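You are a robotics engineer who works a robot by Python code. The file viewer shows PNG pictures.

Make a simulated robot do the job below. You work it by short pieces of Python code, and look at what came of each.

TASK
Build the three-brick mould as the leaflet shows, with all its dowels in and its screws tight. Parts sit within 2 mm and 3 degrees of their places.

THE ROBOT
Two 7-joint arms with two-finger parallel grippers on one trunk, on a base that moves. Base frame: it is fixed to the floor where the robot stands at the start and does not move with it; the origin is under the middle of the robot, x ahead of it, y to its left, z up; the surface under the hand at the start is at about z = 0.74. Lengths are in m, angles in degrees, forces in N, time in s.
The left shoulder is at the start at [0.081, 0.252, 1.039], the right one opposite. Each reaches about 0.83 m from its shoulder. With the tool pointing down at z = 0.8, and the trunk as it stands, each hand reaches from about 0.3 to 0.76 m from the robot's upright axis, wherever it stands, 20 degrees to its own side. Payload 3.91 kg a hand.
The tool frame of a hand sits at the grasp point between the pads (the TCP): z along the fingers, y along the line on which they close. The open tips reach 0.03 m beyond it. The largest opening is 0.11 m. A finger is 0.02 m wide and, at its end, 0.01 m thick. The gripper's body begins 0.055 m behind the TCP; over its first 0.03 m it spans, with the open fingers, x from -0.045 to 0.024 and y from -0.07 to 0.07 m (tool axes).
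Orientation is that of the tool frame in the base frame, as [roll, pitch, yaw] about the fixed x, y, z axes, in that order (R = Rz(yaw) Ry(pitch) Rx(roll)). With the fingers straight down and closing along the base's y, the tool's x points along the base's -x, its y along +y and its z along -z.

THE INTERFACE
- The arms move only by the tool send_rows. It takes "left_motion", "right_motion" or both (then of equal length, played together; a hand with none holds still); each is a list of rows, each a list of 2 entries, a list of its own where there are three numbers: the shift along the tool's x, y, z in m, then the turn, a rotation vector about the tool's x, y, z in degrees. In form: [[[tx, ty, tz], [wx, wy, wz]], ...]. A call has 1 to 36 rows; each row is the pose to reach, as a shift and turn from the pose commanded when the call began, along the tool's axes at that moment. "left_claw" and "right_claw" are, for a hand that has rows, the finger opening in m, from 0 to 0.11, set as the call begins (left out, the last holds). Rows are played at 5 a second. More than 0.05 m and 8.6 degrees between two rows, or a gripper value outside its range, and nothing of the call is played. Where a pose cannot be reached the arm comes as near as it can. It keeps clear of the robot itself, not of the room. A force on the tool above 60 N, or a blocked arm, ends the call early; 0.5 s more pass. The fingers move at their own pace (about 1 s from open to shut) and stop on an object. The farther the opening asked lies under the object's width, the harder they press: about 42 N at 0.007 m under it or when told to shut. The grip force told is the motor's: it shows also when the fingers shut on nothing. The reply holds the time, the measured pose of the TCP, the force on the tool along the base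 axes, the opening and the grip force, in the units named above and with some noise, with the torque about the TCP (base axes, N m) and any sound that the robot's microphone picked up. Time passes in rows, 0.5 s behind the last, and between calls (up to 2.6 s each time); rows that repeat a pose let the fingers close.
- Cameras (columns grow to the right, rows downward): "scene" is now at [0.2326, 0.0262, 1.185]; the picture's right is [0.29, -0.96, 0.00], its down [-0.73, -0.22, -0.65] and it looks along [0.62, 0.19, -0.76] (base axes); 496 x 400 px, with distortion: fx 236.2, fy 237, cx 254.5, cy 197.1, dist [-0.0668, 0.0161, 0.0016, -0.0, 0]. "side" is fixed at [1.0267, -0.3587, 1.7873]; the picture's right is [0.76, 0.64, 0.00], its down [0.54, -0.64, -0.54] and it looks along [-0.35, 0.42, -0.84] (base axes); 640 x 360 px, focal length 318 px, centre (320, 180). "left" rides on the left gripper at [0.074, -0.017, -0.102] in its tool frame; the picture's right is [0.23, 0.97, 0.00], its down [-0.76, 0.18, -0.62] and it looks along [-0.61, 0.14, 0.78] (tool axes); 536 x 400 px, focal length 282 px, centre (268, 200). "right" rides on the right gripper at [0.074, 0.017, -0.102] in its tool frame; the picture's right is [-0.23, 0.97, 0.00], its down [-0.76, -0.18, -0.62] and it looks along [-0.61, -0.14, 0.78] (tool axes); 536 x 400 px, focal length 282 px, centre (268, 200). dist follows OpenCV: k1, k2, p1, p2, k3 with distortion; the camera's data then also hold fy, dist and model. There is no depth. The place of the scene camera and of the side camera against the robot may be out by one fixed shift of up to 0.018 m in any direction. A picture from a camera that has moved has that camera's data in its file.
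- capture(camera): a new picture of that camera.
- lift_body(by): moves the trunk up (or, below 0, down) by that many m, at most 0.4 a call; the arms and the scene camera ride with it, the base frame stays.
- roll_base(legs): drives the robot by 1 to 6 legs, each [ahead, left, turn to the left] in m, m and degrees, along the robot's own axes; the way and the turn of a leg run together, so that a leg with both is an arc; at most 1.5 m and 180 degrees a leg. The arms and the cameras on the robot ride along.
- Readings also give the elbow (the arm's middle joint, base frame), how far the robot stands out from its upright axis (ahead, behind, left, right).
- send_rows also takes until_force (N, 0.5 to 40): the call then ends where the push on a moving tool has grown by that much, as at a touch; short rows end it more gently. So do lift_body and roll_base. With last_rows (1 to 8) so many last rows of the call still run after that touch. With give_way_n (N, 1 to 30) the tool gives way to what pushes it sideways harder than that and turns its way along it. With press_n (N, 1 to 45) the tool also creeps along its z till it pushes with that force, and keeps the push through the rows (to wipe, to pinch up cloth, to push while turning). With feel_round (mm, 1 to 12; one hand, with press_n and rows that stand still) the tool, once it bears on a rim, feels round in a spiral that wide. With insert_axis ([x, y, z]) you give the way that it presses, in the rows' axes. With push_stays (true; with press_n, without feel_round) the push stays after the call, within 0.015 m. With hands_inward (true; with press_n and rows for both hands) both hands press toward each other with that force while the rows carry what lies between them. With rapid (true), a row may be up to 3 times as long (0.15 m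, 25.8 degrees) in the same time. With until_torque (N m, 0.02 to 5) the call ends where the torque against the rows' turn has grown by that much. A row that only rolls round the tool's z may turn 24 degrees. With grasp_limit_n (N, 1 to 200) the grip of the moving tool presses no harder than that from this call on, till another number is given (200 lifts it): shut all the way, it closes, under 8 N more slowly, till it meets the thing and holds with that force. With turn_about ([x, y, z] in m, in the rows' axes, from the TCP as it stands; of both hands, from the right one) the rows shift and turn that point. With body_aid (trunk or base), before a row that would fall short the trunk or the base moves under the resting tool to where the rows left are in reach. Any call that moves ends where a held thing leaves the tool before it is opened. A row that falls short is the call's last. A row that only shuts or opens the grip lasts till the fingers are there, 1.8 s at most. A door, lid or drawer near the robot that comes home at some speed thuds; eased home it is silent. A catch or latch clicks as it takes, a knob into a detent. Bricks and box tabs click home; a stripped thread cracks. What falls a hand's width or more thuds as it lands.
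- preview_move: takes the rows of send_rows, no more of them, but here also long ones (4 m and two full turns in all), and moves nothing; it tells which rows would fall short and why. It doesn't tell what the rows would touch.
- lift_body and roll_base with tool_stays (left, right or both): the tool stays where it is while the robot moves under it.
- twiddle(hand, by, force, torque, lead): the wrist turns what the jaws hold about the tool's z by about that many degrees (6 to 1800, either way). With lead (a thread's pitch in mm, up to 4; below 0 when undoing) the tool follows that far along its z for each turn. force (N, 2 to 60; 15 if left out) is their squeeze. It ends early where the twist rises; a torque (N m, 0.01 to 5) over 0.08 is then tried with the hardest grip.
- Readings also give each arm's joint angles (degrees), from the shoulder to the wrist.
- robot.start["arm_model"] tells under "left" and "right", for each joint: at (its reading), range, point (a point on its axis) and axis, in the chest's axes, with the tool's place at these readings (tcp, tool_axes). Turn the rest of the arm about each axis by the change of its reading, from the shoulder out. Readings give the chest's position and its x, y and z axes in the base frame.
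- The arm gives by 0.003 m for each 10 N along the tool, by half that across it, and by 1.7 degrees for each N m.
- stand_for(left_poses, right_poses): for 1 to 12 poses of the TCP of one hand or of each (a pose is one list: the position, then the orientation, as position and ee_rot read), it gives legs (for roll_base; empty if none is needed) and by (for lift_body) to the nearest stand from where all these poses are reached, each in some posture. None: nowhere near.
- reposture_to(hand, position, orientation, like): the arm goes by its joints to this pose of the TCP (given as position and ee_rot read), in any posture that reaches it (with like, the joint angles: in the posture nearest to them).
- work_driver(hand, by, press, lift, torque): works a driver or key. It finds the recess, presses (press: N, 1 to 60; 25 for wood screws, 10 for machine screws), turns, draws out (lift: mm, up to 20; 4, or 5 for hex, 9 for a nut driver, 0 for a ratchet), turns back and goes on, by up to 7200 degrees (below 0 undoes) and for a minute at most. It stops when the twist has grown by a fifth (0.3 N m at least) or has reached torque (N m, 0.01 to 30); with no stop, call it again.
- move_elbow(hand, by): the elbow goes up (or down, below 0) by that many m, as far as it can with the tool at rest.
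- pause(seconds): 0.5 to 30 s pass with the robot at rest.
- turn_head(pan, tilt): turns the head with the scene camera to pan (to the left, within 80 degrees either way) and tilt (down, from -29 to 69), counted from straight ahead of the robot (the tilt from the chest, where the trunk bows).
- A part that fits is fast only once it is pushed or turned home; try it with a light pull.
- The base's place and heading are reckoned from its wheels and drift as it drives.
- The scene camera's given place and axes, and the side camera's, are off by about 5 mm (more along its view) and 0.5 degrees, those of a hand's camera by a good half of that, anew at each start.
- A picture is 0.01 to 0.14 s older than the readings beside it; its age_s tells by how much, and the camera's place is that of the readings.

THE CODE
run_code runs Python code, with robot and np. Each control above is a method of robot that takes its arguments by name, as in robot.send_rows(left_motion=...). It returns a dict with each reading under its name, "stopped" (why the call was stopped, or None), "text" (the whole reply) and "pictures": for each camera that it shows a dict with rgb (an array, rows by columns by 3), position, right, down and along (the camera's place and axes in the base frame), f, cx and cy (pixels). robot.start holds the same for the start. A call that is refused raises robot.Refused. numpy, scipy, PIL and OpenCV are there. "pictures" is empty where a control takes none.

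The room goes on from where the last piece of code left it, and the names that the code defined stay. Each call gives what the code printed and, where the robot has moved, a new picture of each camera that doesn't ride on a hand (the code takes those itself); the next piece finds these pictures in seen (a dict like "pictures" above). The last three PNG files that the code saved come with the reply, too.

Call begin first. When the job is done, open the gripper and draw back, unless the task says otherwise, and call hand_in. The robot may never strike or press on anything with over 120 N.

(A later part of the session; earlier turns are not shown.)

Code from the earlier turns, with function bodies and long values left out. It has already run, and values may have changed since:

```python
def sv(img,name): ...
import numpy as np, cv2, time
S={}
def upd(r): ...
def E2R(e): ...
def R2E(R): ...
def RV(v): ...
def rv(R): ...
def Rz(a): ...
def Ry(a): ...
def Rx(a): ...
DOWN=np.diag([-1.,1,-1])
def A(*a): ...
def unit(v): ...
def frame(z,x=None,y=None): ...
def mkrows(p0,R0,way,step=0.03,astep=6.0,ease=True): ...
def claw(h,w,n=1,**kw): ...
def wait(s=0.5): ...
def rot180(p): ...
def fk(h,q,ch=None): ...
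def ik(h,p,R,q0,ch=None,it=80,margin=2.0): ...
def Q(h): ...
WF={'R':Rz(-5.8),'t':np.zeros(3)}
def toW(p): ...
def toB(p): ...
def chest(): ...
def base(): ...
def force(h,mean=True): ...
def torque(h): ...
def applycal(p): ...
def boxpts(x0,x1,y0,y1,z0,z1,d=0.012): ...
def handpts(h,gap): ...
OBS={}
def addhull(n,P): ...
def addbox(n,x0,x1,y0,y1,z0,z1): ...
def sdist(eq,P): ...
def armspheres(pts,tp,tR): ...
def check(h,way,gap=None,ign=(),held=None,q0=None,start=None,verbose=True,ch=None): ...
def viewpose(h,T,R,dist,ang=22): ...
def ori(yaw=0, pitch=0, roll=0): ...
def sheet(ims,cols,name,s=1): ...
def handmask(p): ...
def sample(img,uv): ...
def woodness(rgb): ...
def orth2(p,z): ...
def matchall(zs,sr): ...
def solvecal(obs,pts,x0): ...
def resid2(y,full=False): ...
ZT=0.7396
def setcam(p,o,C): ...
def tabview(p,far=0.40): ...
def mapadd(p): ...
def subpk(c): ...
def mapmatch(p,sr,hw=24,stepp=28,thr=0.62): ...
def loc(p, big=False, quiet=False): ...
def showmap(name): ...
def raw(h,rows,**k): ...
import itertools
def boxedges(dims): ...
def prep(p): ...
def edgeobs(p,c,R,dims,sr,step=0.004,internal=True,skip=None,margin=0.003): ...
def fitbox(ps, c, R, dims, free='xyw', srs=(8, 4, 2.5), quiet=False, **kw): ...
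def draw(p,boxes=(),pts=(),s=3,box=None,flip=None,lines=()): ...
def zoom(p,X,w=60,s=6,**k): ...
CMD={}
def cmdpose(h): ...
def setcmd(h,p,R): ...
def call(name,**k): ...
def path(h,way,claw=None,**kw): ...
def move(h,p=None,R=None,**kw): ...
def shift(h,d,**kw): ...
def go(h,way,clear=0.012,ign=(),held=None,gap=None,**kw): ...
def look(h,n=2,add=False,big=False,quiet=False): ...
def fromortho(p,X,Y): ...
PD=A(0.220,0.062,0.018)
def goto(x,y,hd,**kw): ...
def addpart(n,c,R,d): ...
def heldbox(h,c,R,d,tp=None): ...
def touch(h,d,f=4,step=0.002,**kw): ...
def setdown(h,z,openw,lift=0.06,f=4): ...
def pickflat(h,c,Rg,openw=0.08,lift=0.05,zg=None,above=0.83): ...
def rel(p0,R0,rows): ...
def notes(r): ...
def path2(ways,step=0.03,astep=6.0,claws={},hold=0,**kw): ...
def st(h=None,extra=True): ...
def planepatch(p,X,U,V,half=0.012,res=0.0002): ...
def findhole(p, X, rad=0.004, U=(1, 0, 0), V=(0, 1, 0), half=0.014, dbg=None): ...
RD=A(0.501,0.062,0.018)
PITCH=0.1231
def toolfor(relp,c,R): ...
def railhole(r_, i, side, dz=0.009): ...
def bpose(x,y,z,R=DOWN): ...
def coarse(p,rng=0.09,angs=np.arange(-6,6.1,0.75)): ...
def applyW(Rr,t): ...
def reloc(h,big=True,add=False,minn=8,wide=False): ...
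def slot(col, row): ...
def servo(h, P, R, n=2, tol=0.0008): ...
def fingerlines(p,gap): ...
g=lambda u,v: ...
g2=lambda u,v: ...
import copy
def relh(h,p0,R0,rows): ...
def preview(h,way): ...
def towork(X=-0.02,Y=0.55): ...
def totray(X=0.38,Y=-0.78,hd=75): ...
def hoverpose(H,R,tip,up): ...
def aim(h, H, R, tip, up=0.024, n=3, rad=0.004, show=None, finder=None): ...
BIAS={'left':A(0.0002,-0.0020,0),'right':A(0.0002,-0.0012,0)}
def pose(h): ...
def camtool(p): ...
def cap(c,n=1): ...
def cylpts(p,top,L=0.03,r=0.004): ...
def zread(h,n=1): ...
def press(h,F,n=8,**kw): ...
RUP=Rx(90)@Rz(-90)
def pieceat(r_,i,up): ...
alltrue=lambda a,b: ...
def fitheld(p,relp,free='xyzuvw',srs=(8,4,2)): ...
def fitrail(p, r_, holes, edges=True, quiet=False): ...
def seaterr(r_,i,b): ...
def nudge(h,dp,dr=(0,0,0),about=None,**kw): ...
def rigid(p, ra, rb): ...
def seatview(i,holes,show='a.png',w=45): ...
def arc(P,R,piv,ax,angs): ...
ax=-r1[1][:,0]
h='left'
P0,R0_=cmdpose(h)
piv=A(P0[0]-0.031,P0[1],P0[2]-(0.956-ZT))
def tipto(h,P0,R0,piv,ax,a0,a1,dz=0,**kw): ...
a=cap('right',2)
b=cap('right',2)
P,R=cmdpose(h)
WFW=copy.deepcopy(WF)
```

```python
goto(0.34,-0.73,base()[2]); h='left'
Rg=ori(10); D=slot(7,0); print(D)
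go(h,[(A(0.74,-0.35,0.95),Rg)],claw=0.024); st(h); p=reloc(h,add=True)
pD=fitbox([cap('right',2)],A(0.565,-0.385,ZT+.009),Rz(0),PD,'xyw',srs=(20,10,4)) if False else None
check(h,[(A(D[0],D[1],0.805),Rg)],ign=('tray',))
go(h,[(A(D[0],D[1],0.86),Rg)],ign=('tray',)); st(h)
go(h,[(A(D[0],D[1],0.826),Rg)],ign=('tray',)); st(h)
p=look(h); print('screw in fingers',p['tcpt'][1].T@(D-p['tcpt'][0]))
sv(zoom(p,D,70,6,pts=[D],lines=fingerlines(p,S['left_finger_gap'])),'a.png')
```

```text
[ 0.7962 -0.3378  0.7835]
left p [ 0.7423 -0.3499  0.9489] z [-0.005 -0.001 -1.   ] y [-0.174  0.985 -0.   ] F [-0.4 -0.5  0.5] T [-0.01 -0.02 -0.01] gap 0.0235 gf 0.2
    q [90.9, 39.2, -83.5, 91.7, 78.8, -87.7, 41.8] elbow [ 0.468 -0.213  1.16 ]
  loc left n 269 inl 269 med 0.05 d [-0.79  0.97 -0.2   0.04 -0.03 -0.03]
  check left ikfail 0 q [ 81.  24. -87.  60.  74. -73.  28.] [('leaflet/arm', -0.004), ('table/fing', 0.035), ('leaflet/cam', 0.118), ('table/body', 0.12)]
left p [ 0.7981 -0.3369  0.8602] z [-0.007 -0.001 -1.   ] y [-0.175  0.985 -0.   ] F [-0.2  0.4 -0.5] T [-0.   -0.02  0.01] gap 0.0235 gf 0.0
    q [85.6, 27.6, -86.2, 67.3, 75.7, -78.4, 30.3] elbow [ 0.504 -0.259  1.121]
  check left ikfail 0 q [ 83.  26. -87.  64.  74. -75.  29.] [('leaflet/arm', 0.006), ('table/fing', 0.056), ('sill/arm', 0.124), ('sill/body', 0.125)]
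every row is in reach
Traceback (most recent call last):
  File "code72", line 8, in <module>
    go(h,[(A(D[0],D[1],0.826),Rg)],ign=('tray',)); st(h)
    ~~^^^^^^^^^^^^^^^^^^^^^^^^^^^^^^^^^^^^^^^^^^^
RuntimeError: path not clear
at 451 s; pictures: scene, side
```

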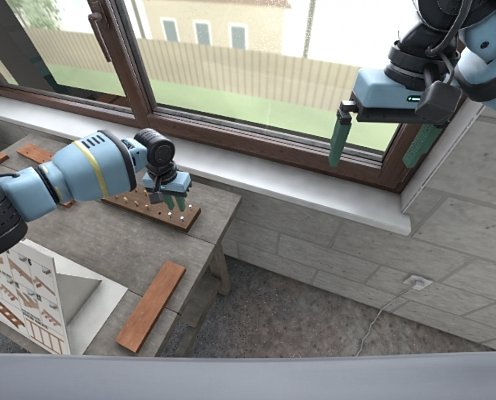

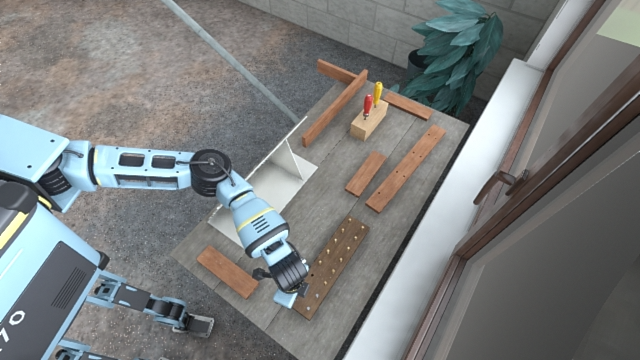

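```python
call('move_elbow',hand='left',by=0.08); st(h); CMD[h]=None
check(h,[(A(D[0],D[1],0.805),Rg)],ign=('tray',))
go(h,[(A(D[0],D[1],0.826),Rg)],ign=('tray',),step=0.01); st(h)
p=look(h); print('screw in fingers',p['tcpt'][1].T@(D-p['tcpt'][0]))
sv(zoom(p,D,70,6,pts=[D],lines=fingerlines(p,S['left_finger_gap'])),'a.png')
```

```text
left p [ 0.798  -0.337   0.8606] z [-0.005 -0.001 -1.   ] y [-0.175  0.985 -0.   ] F [ 1.  -0.1  0.3] T [-0.04  0.02  0.01] gap 0.0235 gf 0.1
    q [104.0, 23.7, -121.4, 67.7, 101.9, -60.1, 30.9] elbow [ 0.536 -0.263  1.199]
  check left ikfail 0 q [  97.   20. -122.   60.  101.  -56.   28.] [('leaflet/arm', 0.035), ('table/fing', 0.035), ('table/body', 0.12), ('sill/arm', 0.121)]
left p [ 0.7958 -0.3374  0.8252] z [ 0.005  0.003 -1.   ] y [-0.176  0.984  0.002] F [-0.2  0.1  0.6] T [0.03 0.01 0.01] gap 0.0235 gf 0.1
    q [99.8, 21.8, -122.4, 63.7, 101.3, -56.8, 29.9] elbow [ 0.539 -0.276  1.179]
  loc left n 80 inl 79 med 0.05 d [ 0.44 -0.24 -0.97 -0.06 -0.02  0.04]
screw in fingers [ 0.0001 -0.0007  0.0415]
at 454 s; pictures: scene, side, a.png
```

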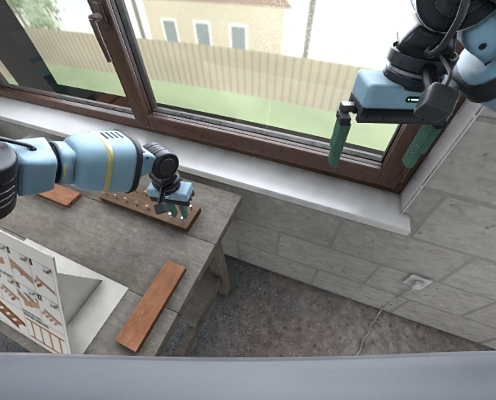

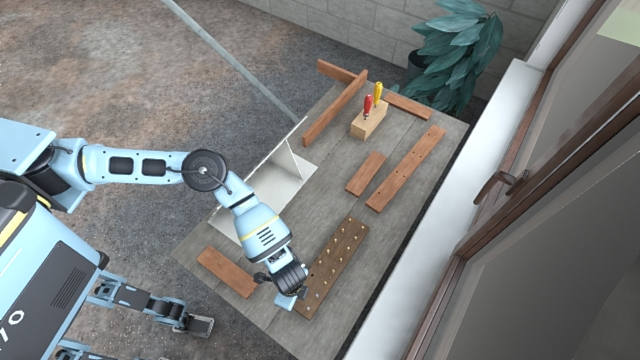

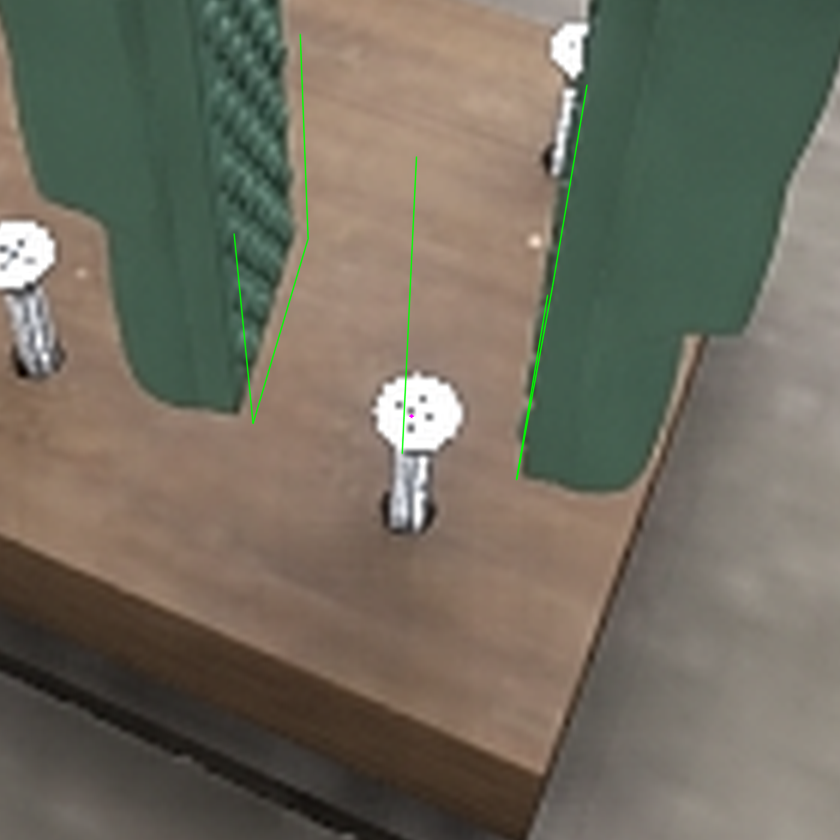

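```python
e=p['tcpt'][1].T@(D-p['tcpt'][0])
r=shift(h,p['tcpt'][1]@A(e[0]*0.6,e[1]*0.6,e[2]-0.021),step=0.004,until_force=4)
p=look(h); print('screw in fingers',p['tcpt'][1].T@(D-p['tcpt'][0]))
claw(h,0.0,3,grasp_limit_n=15); st(h,False)
p=look(h); SOF=p['tcpt'][1].T@(D-p['tcpt'][0]); print('screw in fingers',SOF); a=zoom(p,D,45,7,pts=[D])
shift(h,[0,0,0.035],step=0.004,until_force=5); st(h,False)
shift(h,[0,0,0.02],step=0.01)
p=cap(h,3); tp,tR=p['tcp']
b=zoom(p,tp+tR@A(0,0,0.035),45,7,pts=[tp+tR@(A(SOF[0],0,SOF[2]+z)) for z in(0,0.03,0.035,0.04,0.045)])
sheet([a,b],2,'a.png')
```

```text
loc left n 67 inl 66 med 0.05 d [-0.34  0.31 -0.88 -0.04 -0.05  0.11]
screw in fingers [-0.0003 -0.      0.0203]
left p [ 0.7948 -0.3385  0.8052] z [ 0.003  0.002 -1.   ] y [-0.176  0.984  0.002] F [-0.2 -0.   0. ] T [-0.03  0.   -0.03] gap 0.0064 gf 31.0
  loc left n 67 inl 66 med 0.05 d [-0.28  0.35 -0.96 -0.05 -0.04  0.11]
screw in fingers [-0.0002 -0.0001  0.0205]
left p [ 0.7964 -0.3399  0.8398] z [ 0.005  0.003 -1.   ] y [-0.176  0.984  0.002] F [-0.  -0.4  0.9] T [ 0.01  0.01 -0.01] gap 0.0064 gf 31.2
at 461 s; pictures: scene, side, a.png
```

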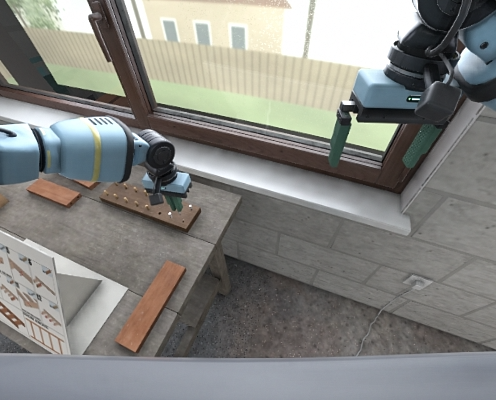

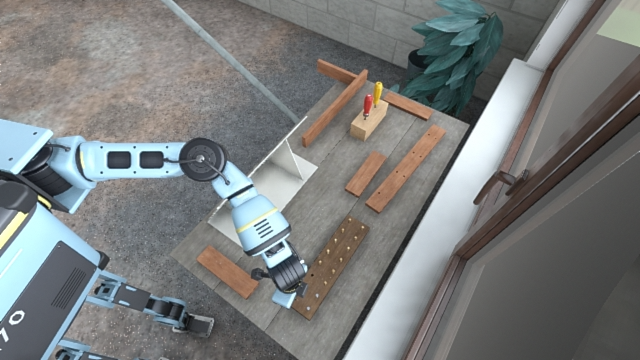

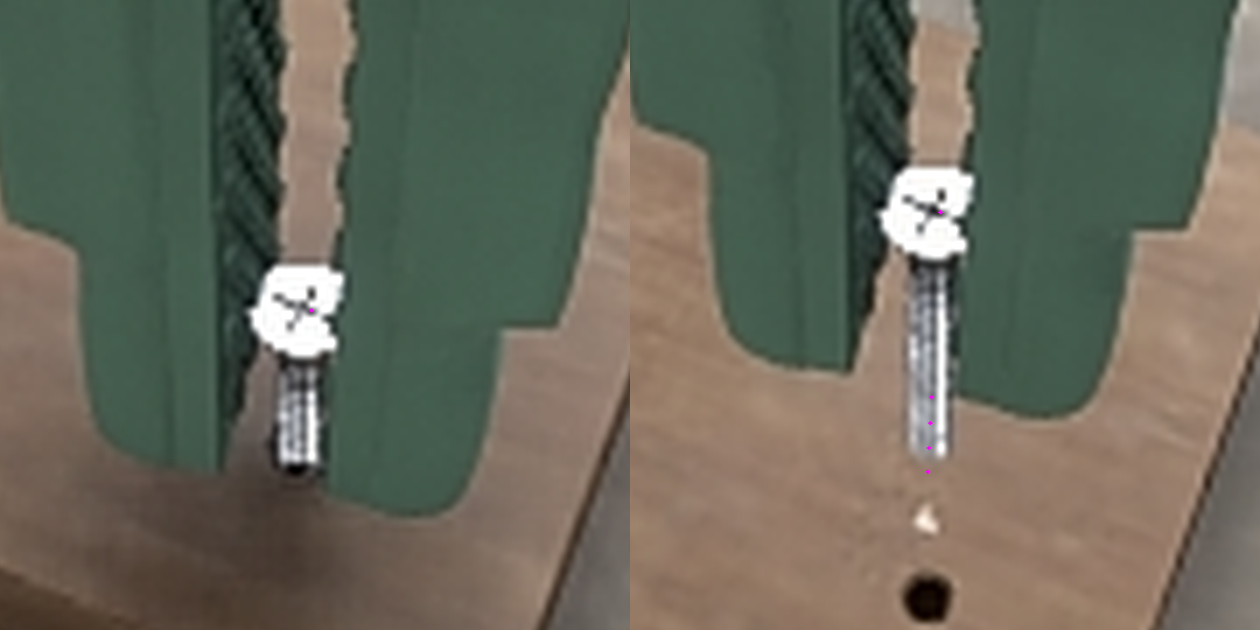

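```python
SOF=A(SOF[0],0,SOF[2])
go('left',[(A(0.77,-0.35,1.0),Rg),bpose(0.46,0.20,1.16)]); st('left')
WFL=copy.deepcopy(WF)
goto(0.04,-0.74,base()[2]); goto(0.04,-0.74,0); WF.update(copy.deepcopy(WFW)); print(base())
goto(0.0,-0.70,0); goto(0.0,0.37,0); print(base())
go('right',[(A(0.44,0.28,1.05),ori(0))]); p=reloc('right',wide=True); print(base()); st()
REDGE=Ry(-90)@Rz(90)
r1e=fitbox([p],A(0.465,0.4235,ZT+0.031),Rz(-0.4)@REDGE,RD,'xyw')
def sub(r_,i): # piece i of the assembly, from the rail's pose
    return r_[0]+r_[1]@A((1.5-i)*PITCH,0,0.119),r_[1]@Rz(-90)@RUP,PD
sv(draw(p,[r1e,sub(r1e,0)],s=2),'a.png')
```

```text
left p [ 0.6965 -0.3774  1.158 ] z [-0.001 -0.002 -1.   ] y [-0.35   0.937 -0.002] F [ 0.4 -0.2  0.1] T [-0.03 -0.03  0.  ] gap 0.0064 gf 30.8
    q [140.5, 39.1, -115.5, 102.1, 115.8, -83.3, 55.4] elbow [ 0.432 -0.223  1.372]
[ 0.0446 -0.7536 -0.5188]
[-0.0051  0.3684  0.4812]
  coarse z 31.9 ang 1.50 [-18.  24.  -0.]
  loc right n 289 inl 277 med 0.06 d [-0.13  1.27 -0.47 -0.1   0.03 -0.33]
[-0.025   0.3823  1.6479]
left p [0.4301 0.5938 1.1599] z [ 0.003  0.004 -1.   ] y [-0.025  1.     0.003] F [-0.5 -0.2  0. ] T [ 0.02 -0.02 -0.02] gap 0.0064 gf 31.0
    q [140.7, 39.1, -115.4, 102.3, 115.6, -83.2, 55.6] elbow [0.23  0.827 1.376]
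right p [0.4203 0.3011 1.0488] z [-0.005  0.003 -1.   ] y [-0.022  1.     0.003] F [-0.6  0.  -0.2] T [ 0.01  0.01 -0.01] gap 0.1099 gf 0.0
    q [103.7, 27.5, -85.4, 103.8, -90.4, 94.0, -103.7] elbow [0.326 0.009 1.218]
  box c [0.4652 0.4252 0.7706] rv [-69.44 -69.03  69.03] dims [0.501 0.062 0.018] n 316 med 0.10 sd [0.04 0.25 0.02]
at 481 s; pictures: scene, side, a.png
```

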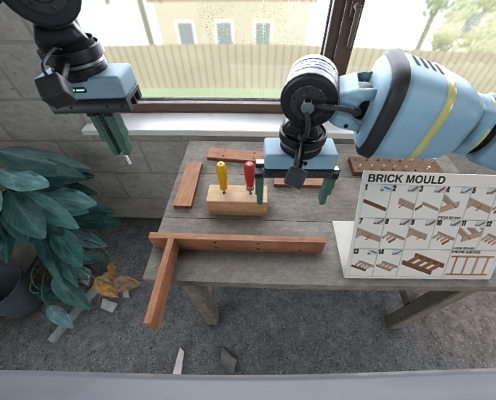

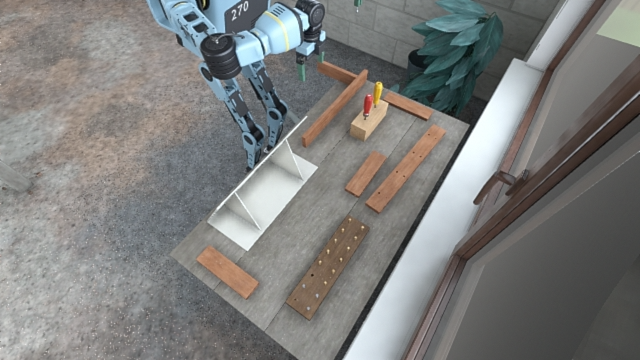

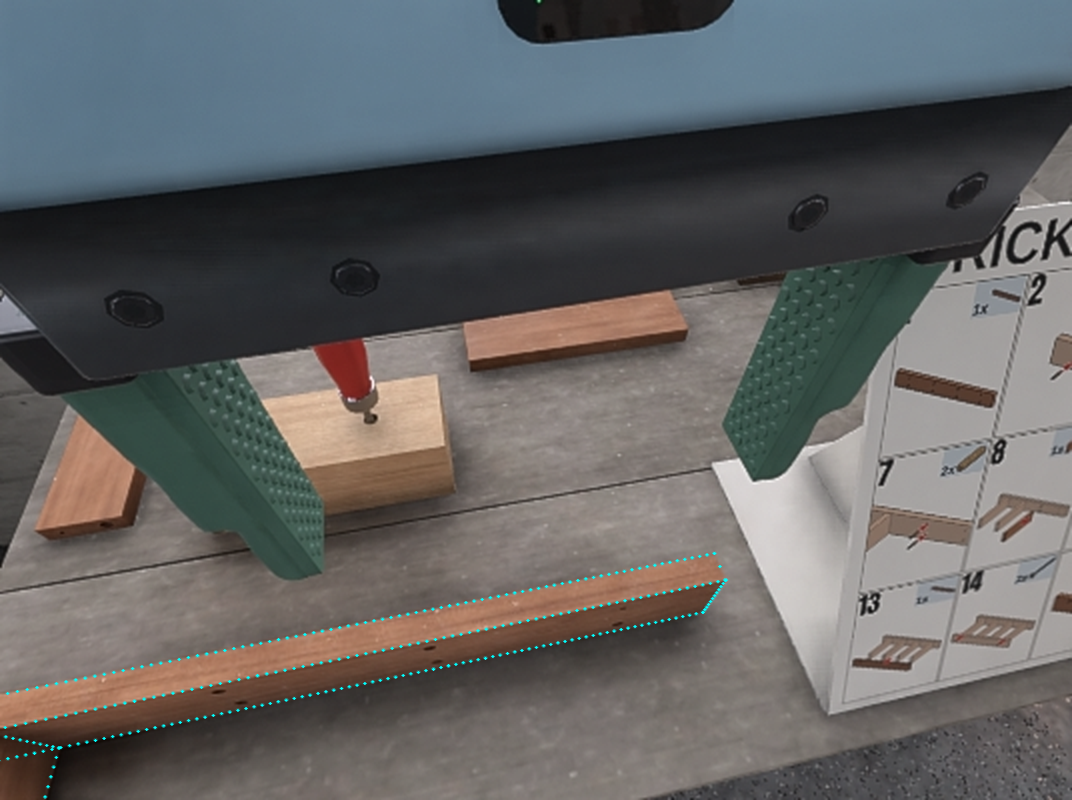

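```python
yw=-0.5
def railpose(x,y,z,ang,yw=-0.5): return A(x,y,z),Rz(yw)@Ry(-ang)@Rz(90)
def lowest(c,R,idx):
    P=[c+R@(np.array(s)*RD/2) for s in itertools.product((-1,1),repeat=3)]
    for i in idx:
        b=sub((c,R),i); P+=[b[0]+b[1]@(np.array(s)*PD/2) for s in itertools.product((-1,1),repeat=3)]
    P=np.array(P); return P[:,2].min(),P
def heldasm(tp,r_,idx): return np.vstack([heldbox('right',*r_,tp=tp)]+[heldbox('right',*sub(r_,i),tp=tp) for i in idx])
OBS.pop('work')
for tilt in(0,25):
    RG=Rz(yw)@ori(-90,0,tilt); G=A(r1e[0][0],0.48-0.01*np.sin(np.radians(tilt)),0.78 if tilt==0 else 0.787)
    relR=(RG.T@(r1e[0]-G),RG.T@r1e[1]); HB=heldasm((G,RG),r1e,[0])
    w=[(A(0.45,0.42,0.95),Rz(-60)@DOWN),(G+A(0,0,0.08),RG),(G,RG)]
    for ang in(90,105,120,135,150,165,180):
        c,R=railpose(0.465+0.035*(ang-90)/90,0.425,0,ang); z=ZT+0.015-lowest(c,R,[0])[0]; w.append(toolfor(relR,c+A(0,0,z),R))
    print(tilt,w[-1][0],preview('right',w)); check('right',w[:3],gap=0.04); _,_,q=check('right',w[3:],held=HB,gap=0.018,start=w[2],q0=check('right',w[:3],verbose=False)[2]); print(fk('right',q)[2][[3,5]])
```

```text
0 [0.4911 0.4799 0.9833] every row is in reach
  check right ikfail 0 q [  78.  -15.  -95.   37. -108.   71.  -32.] [('table/fing', 0.01), ('block/body', 0.049), ('drivers/body', 0.063), ('block/arm', 0.069)]
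  check right ikfail 0 q [ 106.  -20. -137.   84. -164.   99.   48.] [('table/held', 0.008), ('table/fing', 0.018), ('leaflet/held', 0.046), ('block/body', 0.049)]
[[0.3167 0.2678 1.2053]
 [0.301  0.4817 0.9833]]
25 [0.484  0.4757 0.9833] right hand would fall short: row 11, 12, 13 (row 11: the arm would meet the robot's body; short by 0.003 m and 2.0 degrees; another posture of the arm reaches the last pose; with body_aid the robot looks for a place from which the rows are in reach)
  check right ikfail 0 q [  73.    2.  -85.   59. -105.   55.  -36.] [('table/fing', 0.016), ('block/body', 0.049), ('leaflet/arm', 0.06), ('drivers/body', 0.06)]
  check right ikfail 9 q [ 122.  -23. -147.   99. -164.   84.   63.] [('table/held', 0.007), ('table/fing', 0.023), ('leaflet/held', 0.046), ('block/body', 0.049)]
[[0.3047 0.2815 1.2851]
 [0.2955 0.4293 1.0142]]
at 481 s; pictures: scene, side
```

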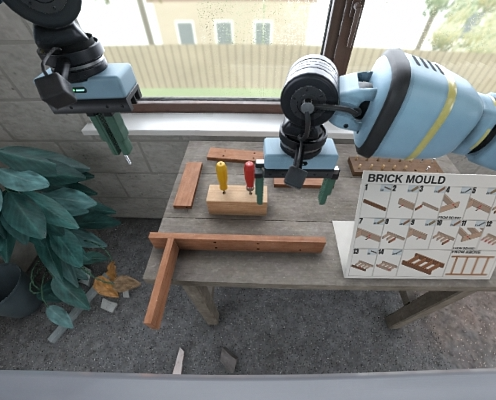

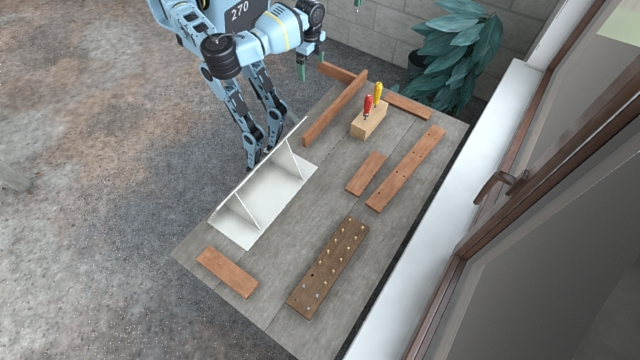

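```python
def repost(h,P,R,like):
    Rb=WF['R'].T@R; r=call('reposture_to',hand=h,position=toB(np.array(P)-BIAS[h]).tolist(),orientation=R2E(Rb).tolist(),like=[float(x) for x in like]); st(h)
    if r['stopped']: print(r['stopped'])
go('left',[(A(0.42,0.74,1.16),ori(0))])
go('right',[(A(0.36,0.16,1.18),ori(0))]); st('right')
q=Q('right'); q2=q.copy(); q2[4]+=180; q2[5]*=-1; q2[6]+=180; print(q2)
repost('right',A(0.36,0.16,1.18),ori(0),q2)
for tilt in(0,20):
    RG=Rz(yw)@ori(90,0,tilt); G=A(r1e[0][0],0.48-0.01*np.sin(np.radians(tilt)),0.78 if tilt==0 else 0.787)
    relR=(RG.T@(r1e[0]-G),RG.T@r1e[1]); HB=heldasm((G,RG),r1e,[0])
    w=[(A(0.43,0.36,1.05),Rz(50)@DOWN),(G+A(0,0,0.08),RG),(G,RG)]
    for ang in(90,105,120,135,150,165,180):
        c,R=railpose(0.465+0.035*(ang-90)/90,0.425,0,ang); z=ZT+0.015-lowest(c,R,[0])[0]; w.append(toolfor(relR,c+A(0,0,z),R))
    print(tilt,w[-1][0],preview('right',w)); check('right',w[:3],gap=0.04); _,_,q=check('right',w[3:],held=HB,gap=0.018,start=w[2],q0=check('right',w[:3],verbose=False)[2]); print(fk('right',q)[2][[3,5]])
```

```text
right p [0.3595 0.159  1.178 ] z [ 0.     0.003 -1.   ] y [0.004 1.    0.003] F [-0.5 -0.1 -0.4] T [ 0.04 -0.01  0.01] gap 0.1099 gf 0.0
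    q [116.9, 52.2, -78.0, 119.3, -72.7, 104.7, -108.2] elbow [ 0.24  -0.111  1.281]
[ 116.9   52.2  -78.   119.3  107.3 -104.7   71.8]
right p [0.3605 0.1594 1.1799] z [ 0.002  0.003 -1.   ] y [0.001 1.    0.003] F [-0.8  0.   1.1] T [ 0.06 -0.    0.  ] gap 0.1099 gf 0.0
    q [121.2, 52.5, -81.8, 119.3, 108.9, -102.8, 71.2] elbow [ 0.236 -0.112  1.29 ]
0 [0.4911 0.4799 0.9833] every row is in reach
  check right ikfail 0 q [  81.  -16. -103.   36.   80.  -68.  -31.] [('table/fing', 0.01), ('block/body', 0.048), ('drivers/body', 0.064), ('block/arm', 0.069)]
  check right ikfail 0 q [ 102.  -16. -133.   84.   10. -100.   43.] [('table/held', 0.008), ('table/fing', 0.018), ('leaflet/held', 0.046), ('block/body', 0.048)]
[[0.3218 0.2507 1.1873]
 [0.301  0.4814 0.9833]]
20 [0.484  0.4765 0.9833] every row is in reach
  check right ikfail 0 q [ 78.  -0. -95.  56.  80. -54. -32.] [('table/fing', 0.016), ('block/body', 0.049), ('drivers/body', 0.065), ('block/arm', 0.069)]
  check right ikfail 0 q [  90.    4. -117.   96.  -23.  -83.   26.] [('table/held', 0.007), ('table/fing', 0.023), ('leaflet/held', 0.046), ('block/body', 0.049)]
[[0.3316 0.1402 1.1251]
 [0.305  0.413  0.9831]]
at 490 s; pictures: scene, side
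```

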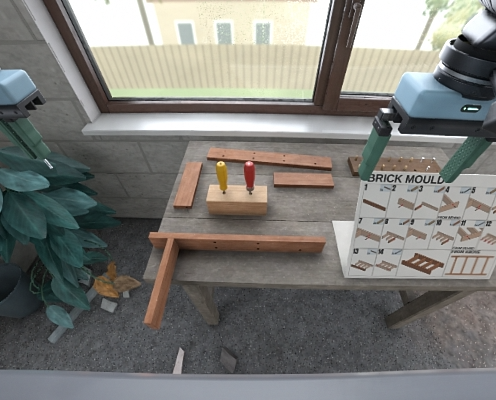

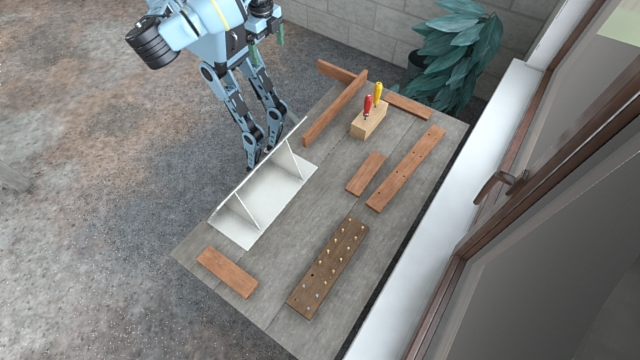

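```python
h='right'
RG=Rz(yw)@ori(90,0,20); G=A(r1e[0][0],0.473,0.779)
go(h,[(A(0.43,0.36,1.05),Rz(50)@DOWN),(G+A(0,-0.01,0.09),RG)],claw=0.04)
p=look(h); r1e=fitbox([p],*r1e,'xw'); G[0]=r1e[0][0]+r1e[1][0,0]*0.05
err=p['tcpt'][0]-cmdpose(h)[0] if p['T'] else np.zeros(3); print('true-cmd',err*1000)
sv(draw(p,[r1e,sub(r1e,0)],s=2),'a.png')
r=move(h,G-A(err[0],0,0)*0.6,RG,step=0.007,until_force=4); st(h,False)
if not r['stopped']:
    claw(h,0.0,3,grasp_limit_n=200); wait(1); st(h)
    tp=pose(h); relR=(tp[1].T@(r1e[0]-tp[0]),tp[1].T@r1e[1]); HB=heldasm(tp,r1e,[0])
    shift(h,[0,0,0.015],step=0.003,hold=4); st(h)
    p=cap(h,2); tp=p['tcp']; rr=(tp[0]+tp[1]@relR[0],tp[1]@relR[1],RD); sv(draw(p,[rr,sub(rr,0)],s=2),'b.png')
```

```text
loc right n 75 inl 74 med 0.04 d [-0.59  0.13 -0.25 -0.03 -0.04  0.02]
  box c [0.4652 0.4252 0.7706] rv [-69.43 -69.05  69.05] dims [0.501 0.062 0.018] n 121 med 0.15 sd [0.06 0.05]
true-cmd [-0.8298 -1.0195 -0.3507]
right p [0.4649 0.4718 0.7777] z [-0.003  0.335 -0.942] y [-1.     0.006  0.005] F [-0.7 -0.2  0.6] T [ 0.03 -0.    0.  ] gap 0.0395 gf 0.0
right p [0.4648 0.4717 0.7793] z [ 0.001  0.344 -0.939] y [-1.     0.007  0.002] F [-1.5 -1.5  0. ] T [ 0.07 -0.07  0.04] gap 0.0179 gf 42.0
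    q [77.8, 0.0, -94.9, 56.2, 79.9, -53.8, -32.4] elbow [0.306 0.167 1.065]
right p [0.4646 0.4725 0.7935] z [ 0.004  0.339 -0.941] y [-1.     0.007 -0.002] F [-0.  -0.2 -5.3] T [-0.04 -0.19 -0.03] gap 0.0179 gf 42.2
    q [79.2, 1.1, -94.6, 59.2, 79.2, -55.1, -30.2] elbow [0.312 0.162 1.074]
at 502 s; pictures: scene, side, a.png, b.png
```

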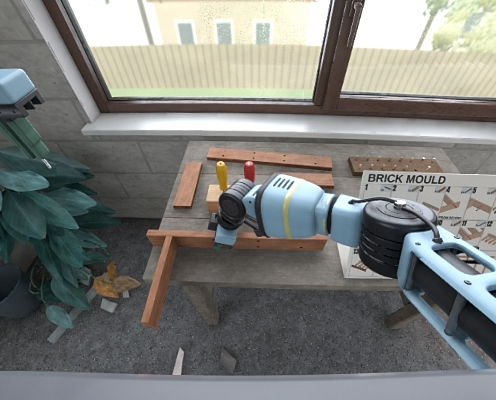

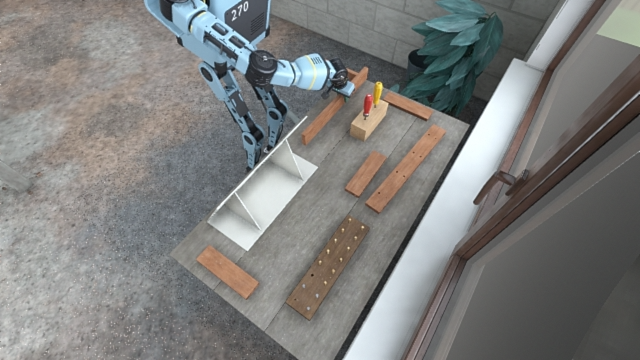

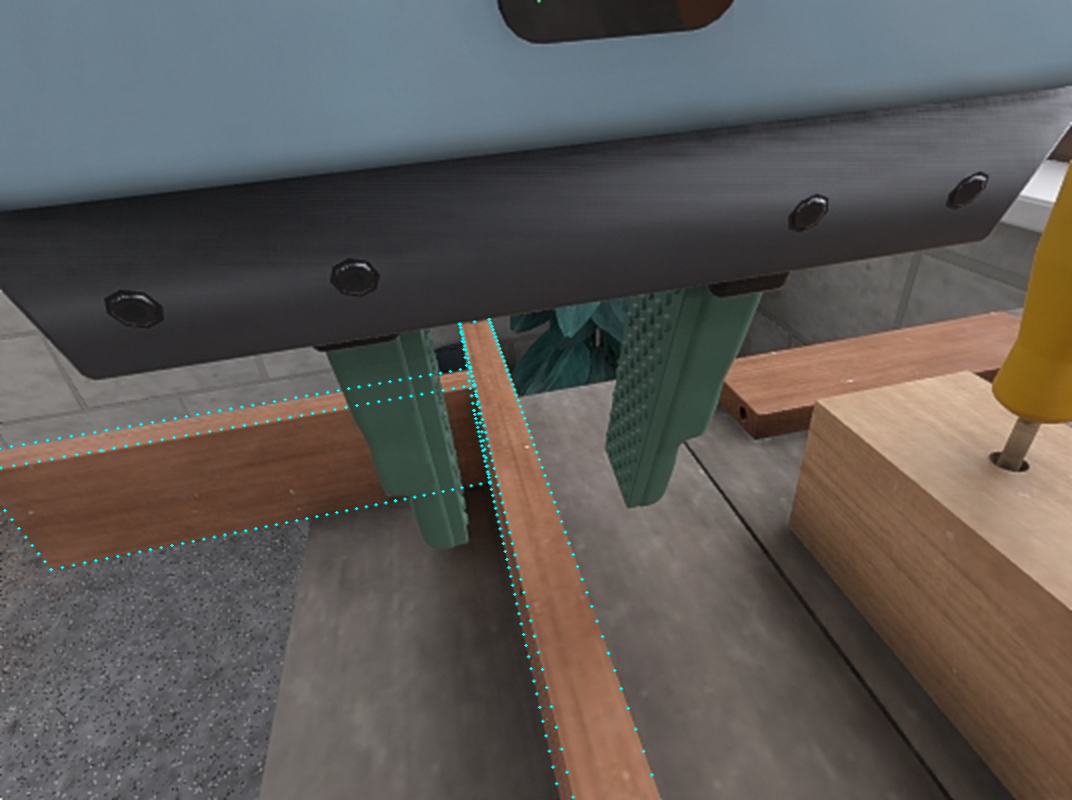

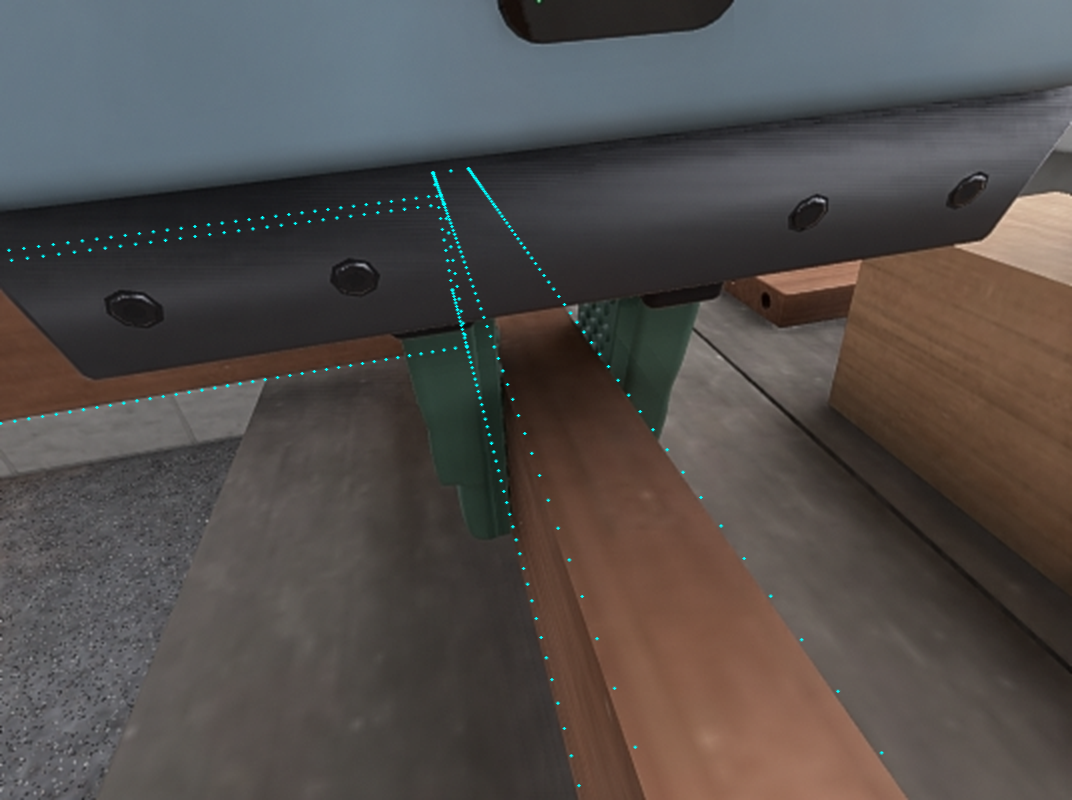

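```python
w=[]
for ang in np.arange(97.5,181,7.5):
    c,R=railpose(0.465+0.035*min(1,(ang-90)/60),0.425,0,ang); z=ZT+0.015-lowest(c,R,[0])[0]; w.append(toolfor(relR,c+A(0,0,z),R))
go(h,w,held=HB,step=0.015,astep=3.8,clear=0.005,hold=3); st(h)
r=shift(h,[0,0,-0.022],step=0.0015,until_force=3); wait(1); st(h)
p=cap(h,2); tp=p['tcp']; rr=(tp[0]+tp[1]@relR[0],tp[1]@relR[1],RD); print(rr[0],rv(rr[1]@railpose(0,0,0,180)[1].T)); sv(draw(p,[rr,sub(rr,0)],s=2),'a.png')
```

```text
right p [0.4899 0.4705 0.982 ] z [0.942 0.335 0.002] y [ 0.     0.004 -1.   ] F [ 0.2  0.1 -4.9] T [-0.04  0.08  0.05] gap 0.0179 gf 41.7
    q [88.3, 5.7, -115.1, 95.4, -25.4, -80.8, 24.2] elbow [0.329 0.129 1.115]
  stopped: stopped in row 12 (right hand): the force on the tool changed by as much as was asked
right p [0.4915 0.4709 0.9681] z [0.942 0.336 0.002] y [-0.001  0.007 -1.   ] F [ 0.2  0.  -4.1] T [ 0.2  -0.    0.04] gap 0.0179 gf 41.6
    q [86.6, 5.2, -115.6, 93.2, -26.9, -80.1, 25.4] elbow [0.323 0.134 1.103]
[0.5007 0.4247 0.9688] [ 0.144  -0.0684  0.0093]
at 512 s; pictures: scene, side, a.png
```

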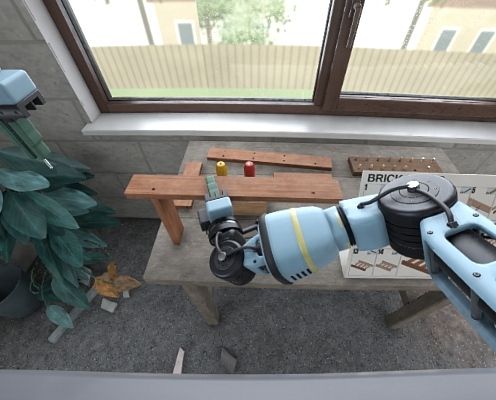

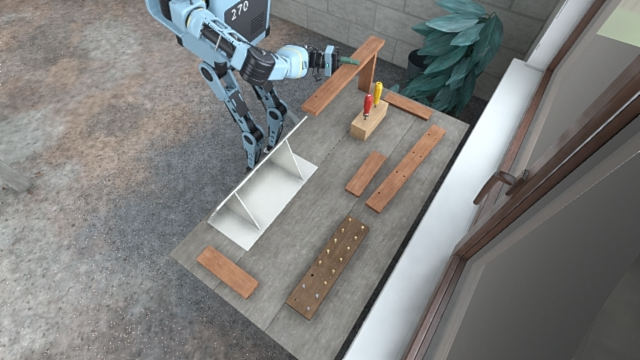

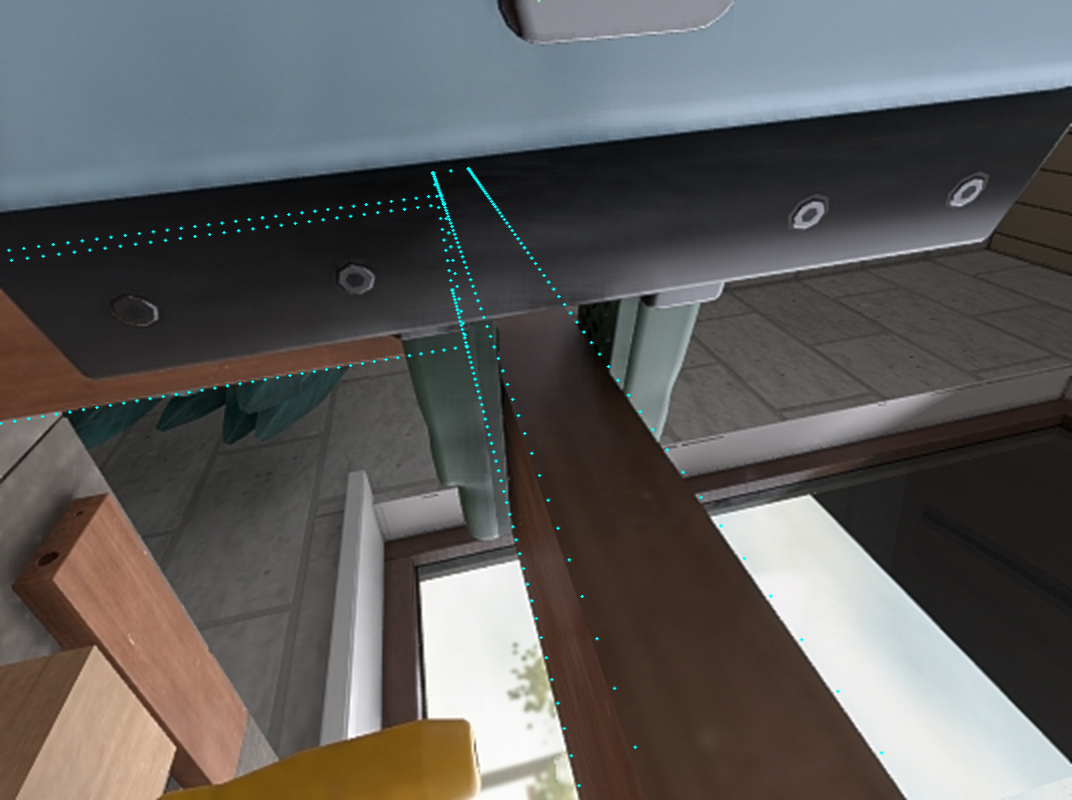

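```python
r1i=rr; addpart('r1',*r1i); addpart('piece',*sub(r1i,0))
P,R=cmdpose('right')
for d in((-.05,0,0),(-.08,0,0),(-.08,.03,0),(-.11,0,0)):
    print(d,'right:',preview('right',[(P+A(*d),R)])[:150])
    for yawd in(-90,-45):
        w=[(A(0.50,0.60,1.14)+A(*d),ori(yawd/2)),(A(0.62,0.392,1.08)+A(*d),ori(yawd)),(A(0.62,0.392,0.90)+A(*d),ori(yawd))]
        print('   left',yawd,preview('left',w)[:200])
print(base(),S['chest position'])
```

```text
(-0.05, 0, 0) right: every row is in reach
   left -90 every row is in reach
   left -45 every row is in reach
(-0.08, 0, 0) right: every row is in reach
   left -90 every row is in reach
   left -45 every row is in reach
(-0.08, 0.03, 0) right: every row is in reach
   left -90 every row is in reach
   left -45 every row is in reach
(-0.11, 0, 0) right: every row is in reach
   left -90 every row is in reach
   left -45 every row is in reach
[-0.025   0.3823  1.6479] [-0.037, 0.3626, 1.2313]
at 512 s; pictures: scene, side
```

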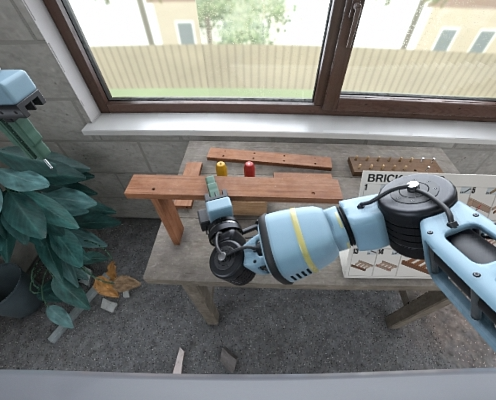

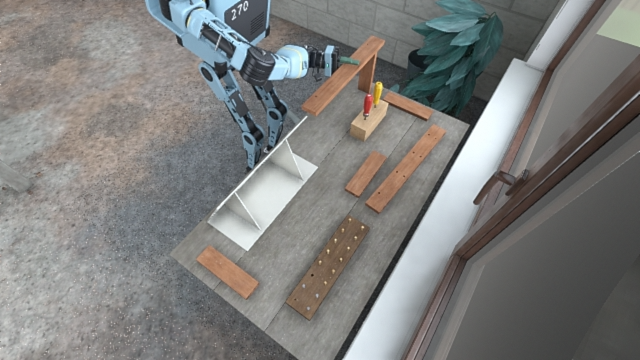

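```python
shift('right',[0,0,0.006],step=0.002)
r=call('roll_base',legs=[[0.08,0,0]],tool_stays='right'); print(r['stopped']); st('right'); print(base())
Pt,Rt=toolfor(relR,*railpose(0.50,0.425,ZT+0.229+0.005,180)); move('right',Pt,Rt,step=0.003,hold=2)
r=shift('right',[0,0,-0.010],step=0.001,until_force=3.5); shift('right',[0,0,-0.0005]); wait(1); st('right')
tp=pose('right'); r1i=(tp[0]+tp[1]@relR[0],tp[1]@relR[1],RD); addpart('r1',*r1i); addpart('piece',*sub(r1i,0))
h='left'; H=railhole(r1i,0,-1,-0.009); print(H); Rg=ori(-30)
STIP=SOF+A(0,0,0.040)
go(h,[(A(0.48,0.66,1.14),Rg),(hoverpose(H,Rg,STIP,0.03),Rg)]); st(h)
p=look(h); sv(draw(p,[r1i],pts=[H],s=2),'a.png'); sv(zoom(p,H,40,10,pts=[H]),'b.png')
```

```text
None
right p [0.4903 0.4717 0.9745] z [ 0.942  0.336 -0.002] y [-0.001 -0.002 -1.   ] F [ 0.2 -0.3 -4.9] T [-0.03  0.05  0.  ] gap 0.0179 gf 42.5
    q [84.1, 4.7, -117.3, 106.0, -28.7, -93.5, 19.6] elbow [0.4   0.139 1.091]
[0.0565 0.3833 1.6479]
  stopped: stopped in row 7 (right hand): the force on the tool changed by as much as was asked
right p [0.4932 0.473  0.968 ] z [0.943 0.333 0.005] y [ 0.004  0.005 -1.   ] F [ 0.4 -1.  -2. ] T [ 0.08 -0.03 -0.02] gap 0.0179 gf 42.4
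    q [83.2, 4.6, -117.5, 104.8, -29.7, -93.1, 20.5] elbow [0.395 0.138 1.085]
[0.4874 0.6112 0.9781]
left p [0.4884 0.6121 1.0689] z [-0. -0. -1.] y [ 0.501  0.866 -0.   ] F [ 0.2 -0.5  0.2] T [-0.03  0.02 -0.03] gap 0.0064 gf 31.4
    q [131.5, 44.4, -118.4, 111.5, 104.7, -75.2, 29.1] elbow [0.308 0.857 1.329]
  loc left n 47 inl 45 med 0.03 d [-0.82 -2.61  0.33  0.    0.03  0.04]
at 522 s; pictures: scene, side, a.png, b.png
```

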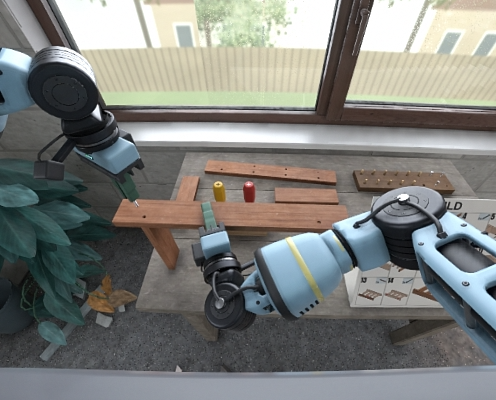

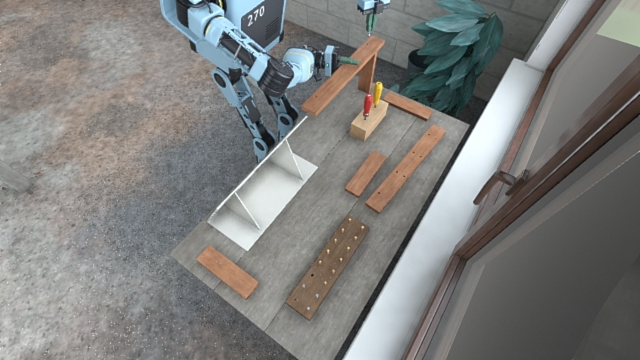

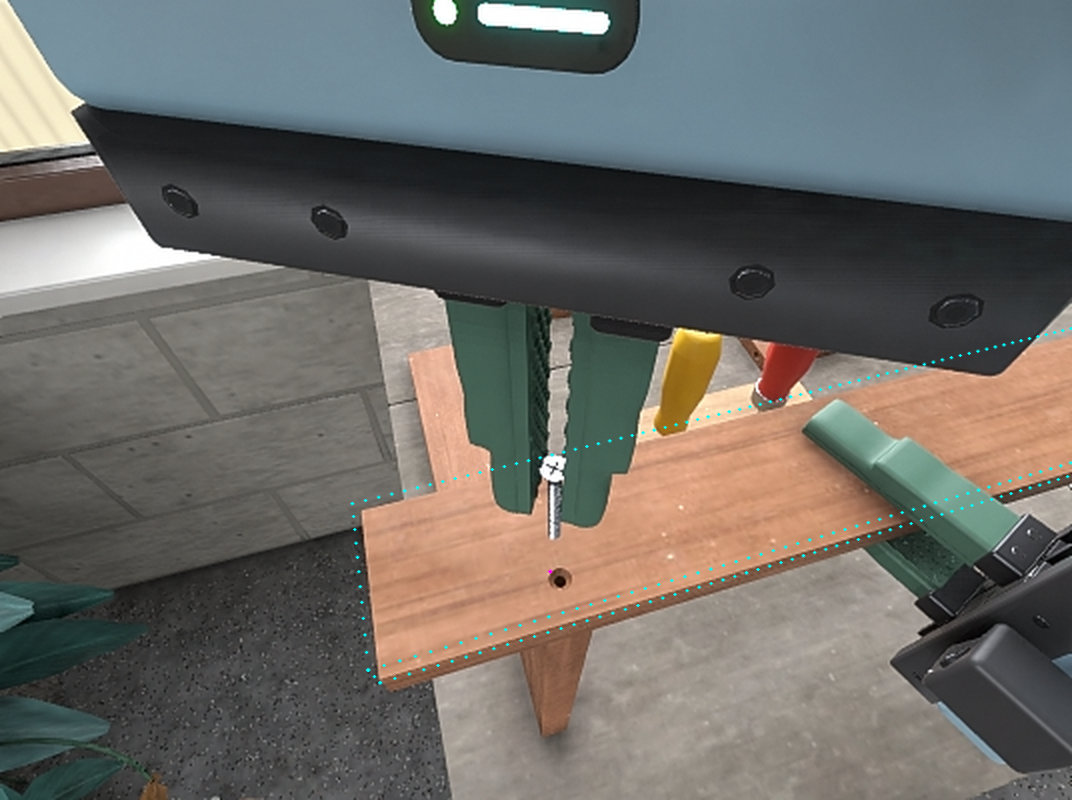

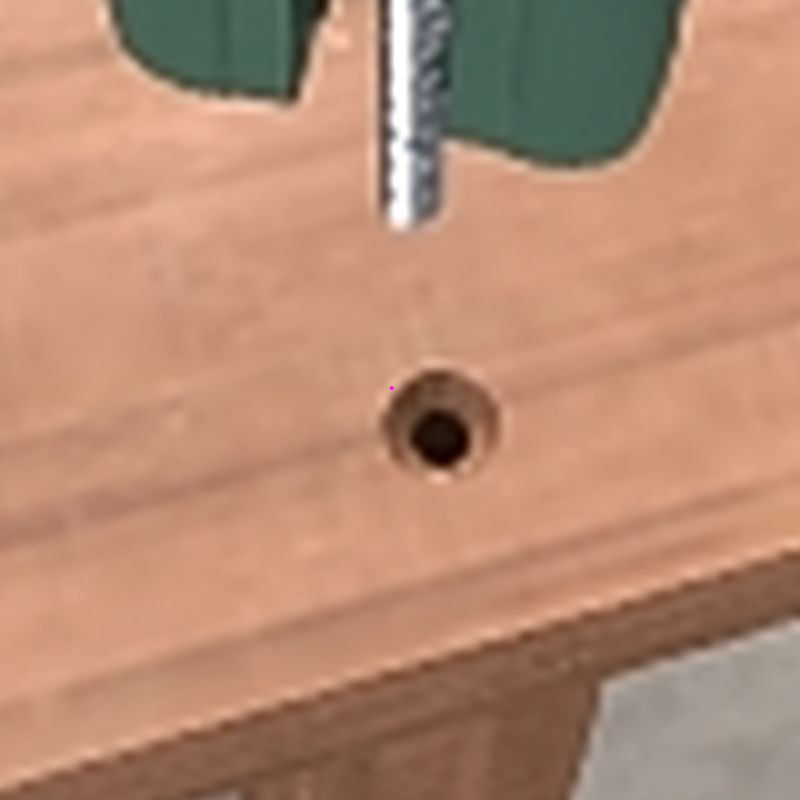

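```python
applyW(np.eye(3),A(-0.0006,-0.002,0))
H=A(H[0],H[1],ZT+0.238)
def csink(p,X,rad):
    f=findhole(p,X-A(0,0,0.002),0.0021,half=0.012)
    return None if f is None else (f[0]+A(0,0,0.002),f[1],f[2])
e,H=aim(h,H,Rg,STIP,n=3,finder=csink,show='a.png'); print(e)
p=cap(h,3); tp,tR=p['tcp']
th=np.linspace(0,2*np.pi,12)
sv(zoom(p,tp+tR@A(0,0,0.04),32,14,pts=[tp+tR@(SOF+A(rr_*np.cos(t),rr_*np.sin(t),z)) for t in th for rr_,z in((.004,0),(.002,.038))]),'b.png')
```

```text
hole [0.4839 0.6093 0.9776] d 4.1 q 0.78 hole-tip [ -3.   -2.3 -30.9] tilt [ 0.02 -0.09 -0.02]
  hole [0.4846 0.6085 0.9776] d 4.1 q 0.79 hole-tip [ -3.4  -2.  -28.4] tilt [ 0.04 -0.03 -0.06]
  hole [0.4832 0.6081 0.9776] d 4.1 q 0.79 hole-tip [ -2.4  -3.1 -30.8] tilt [ 0.02  0.06 -0.04]
[-0.0029 -0.0025]
at 523 s; pictures: scene, side, a.png, b.png
```

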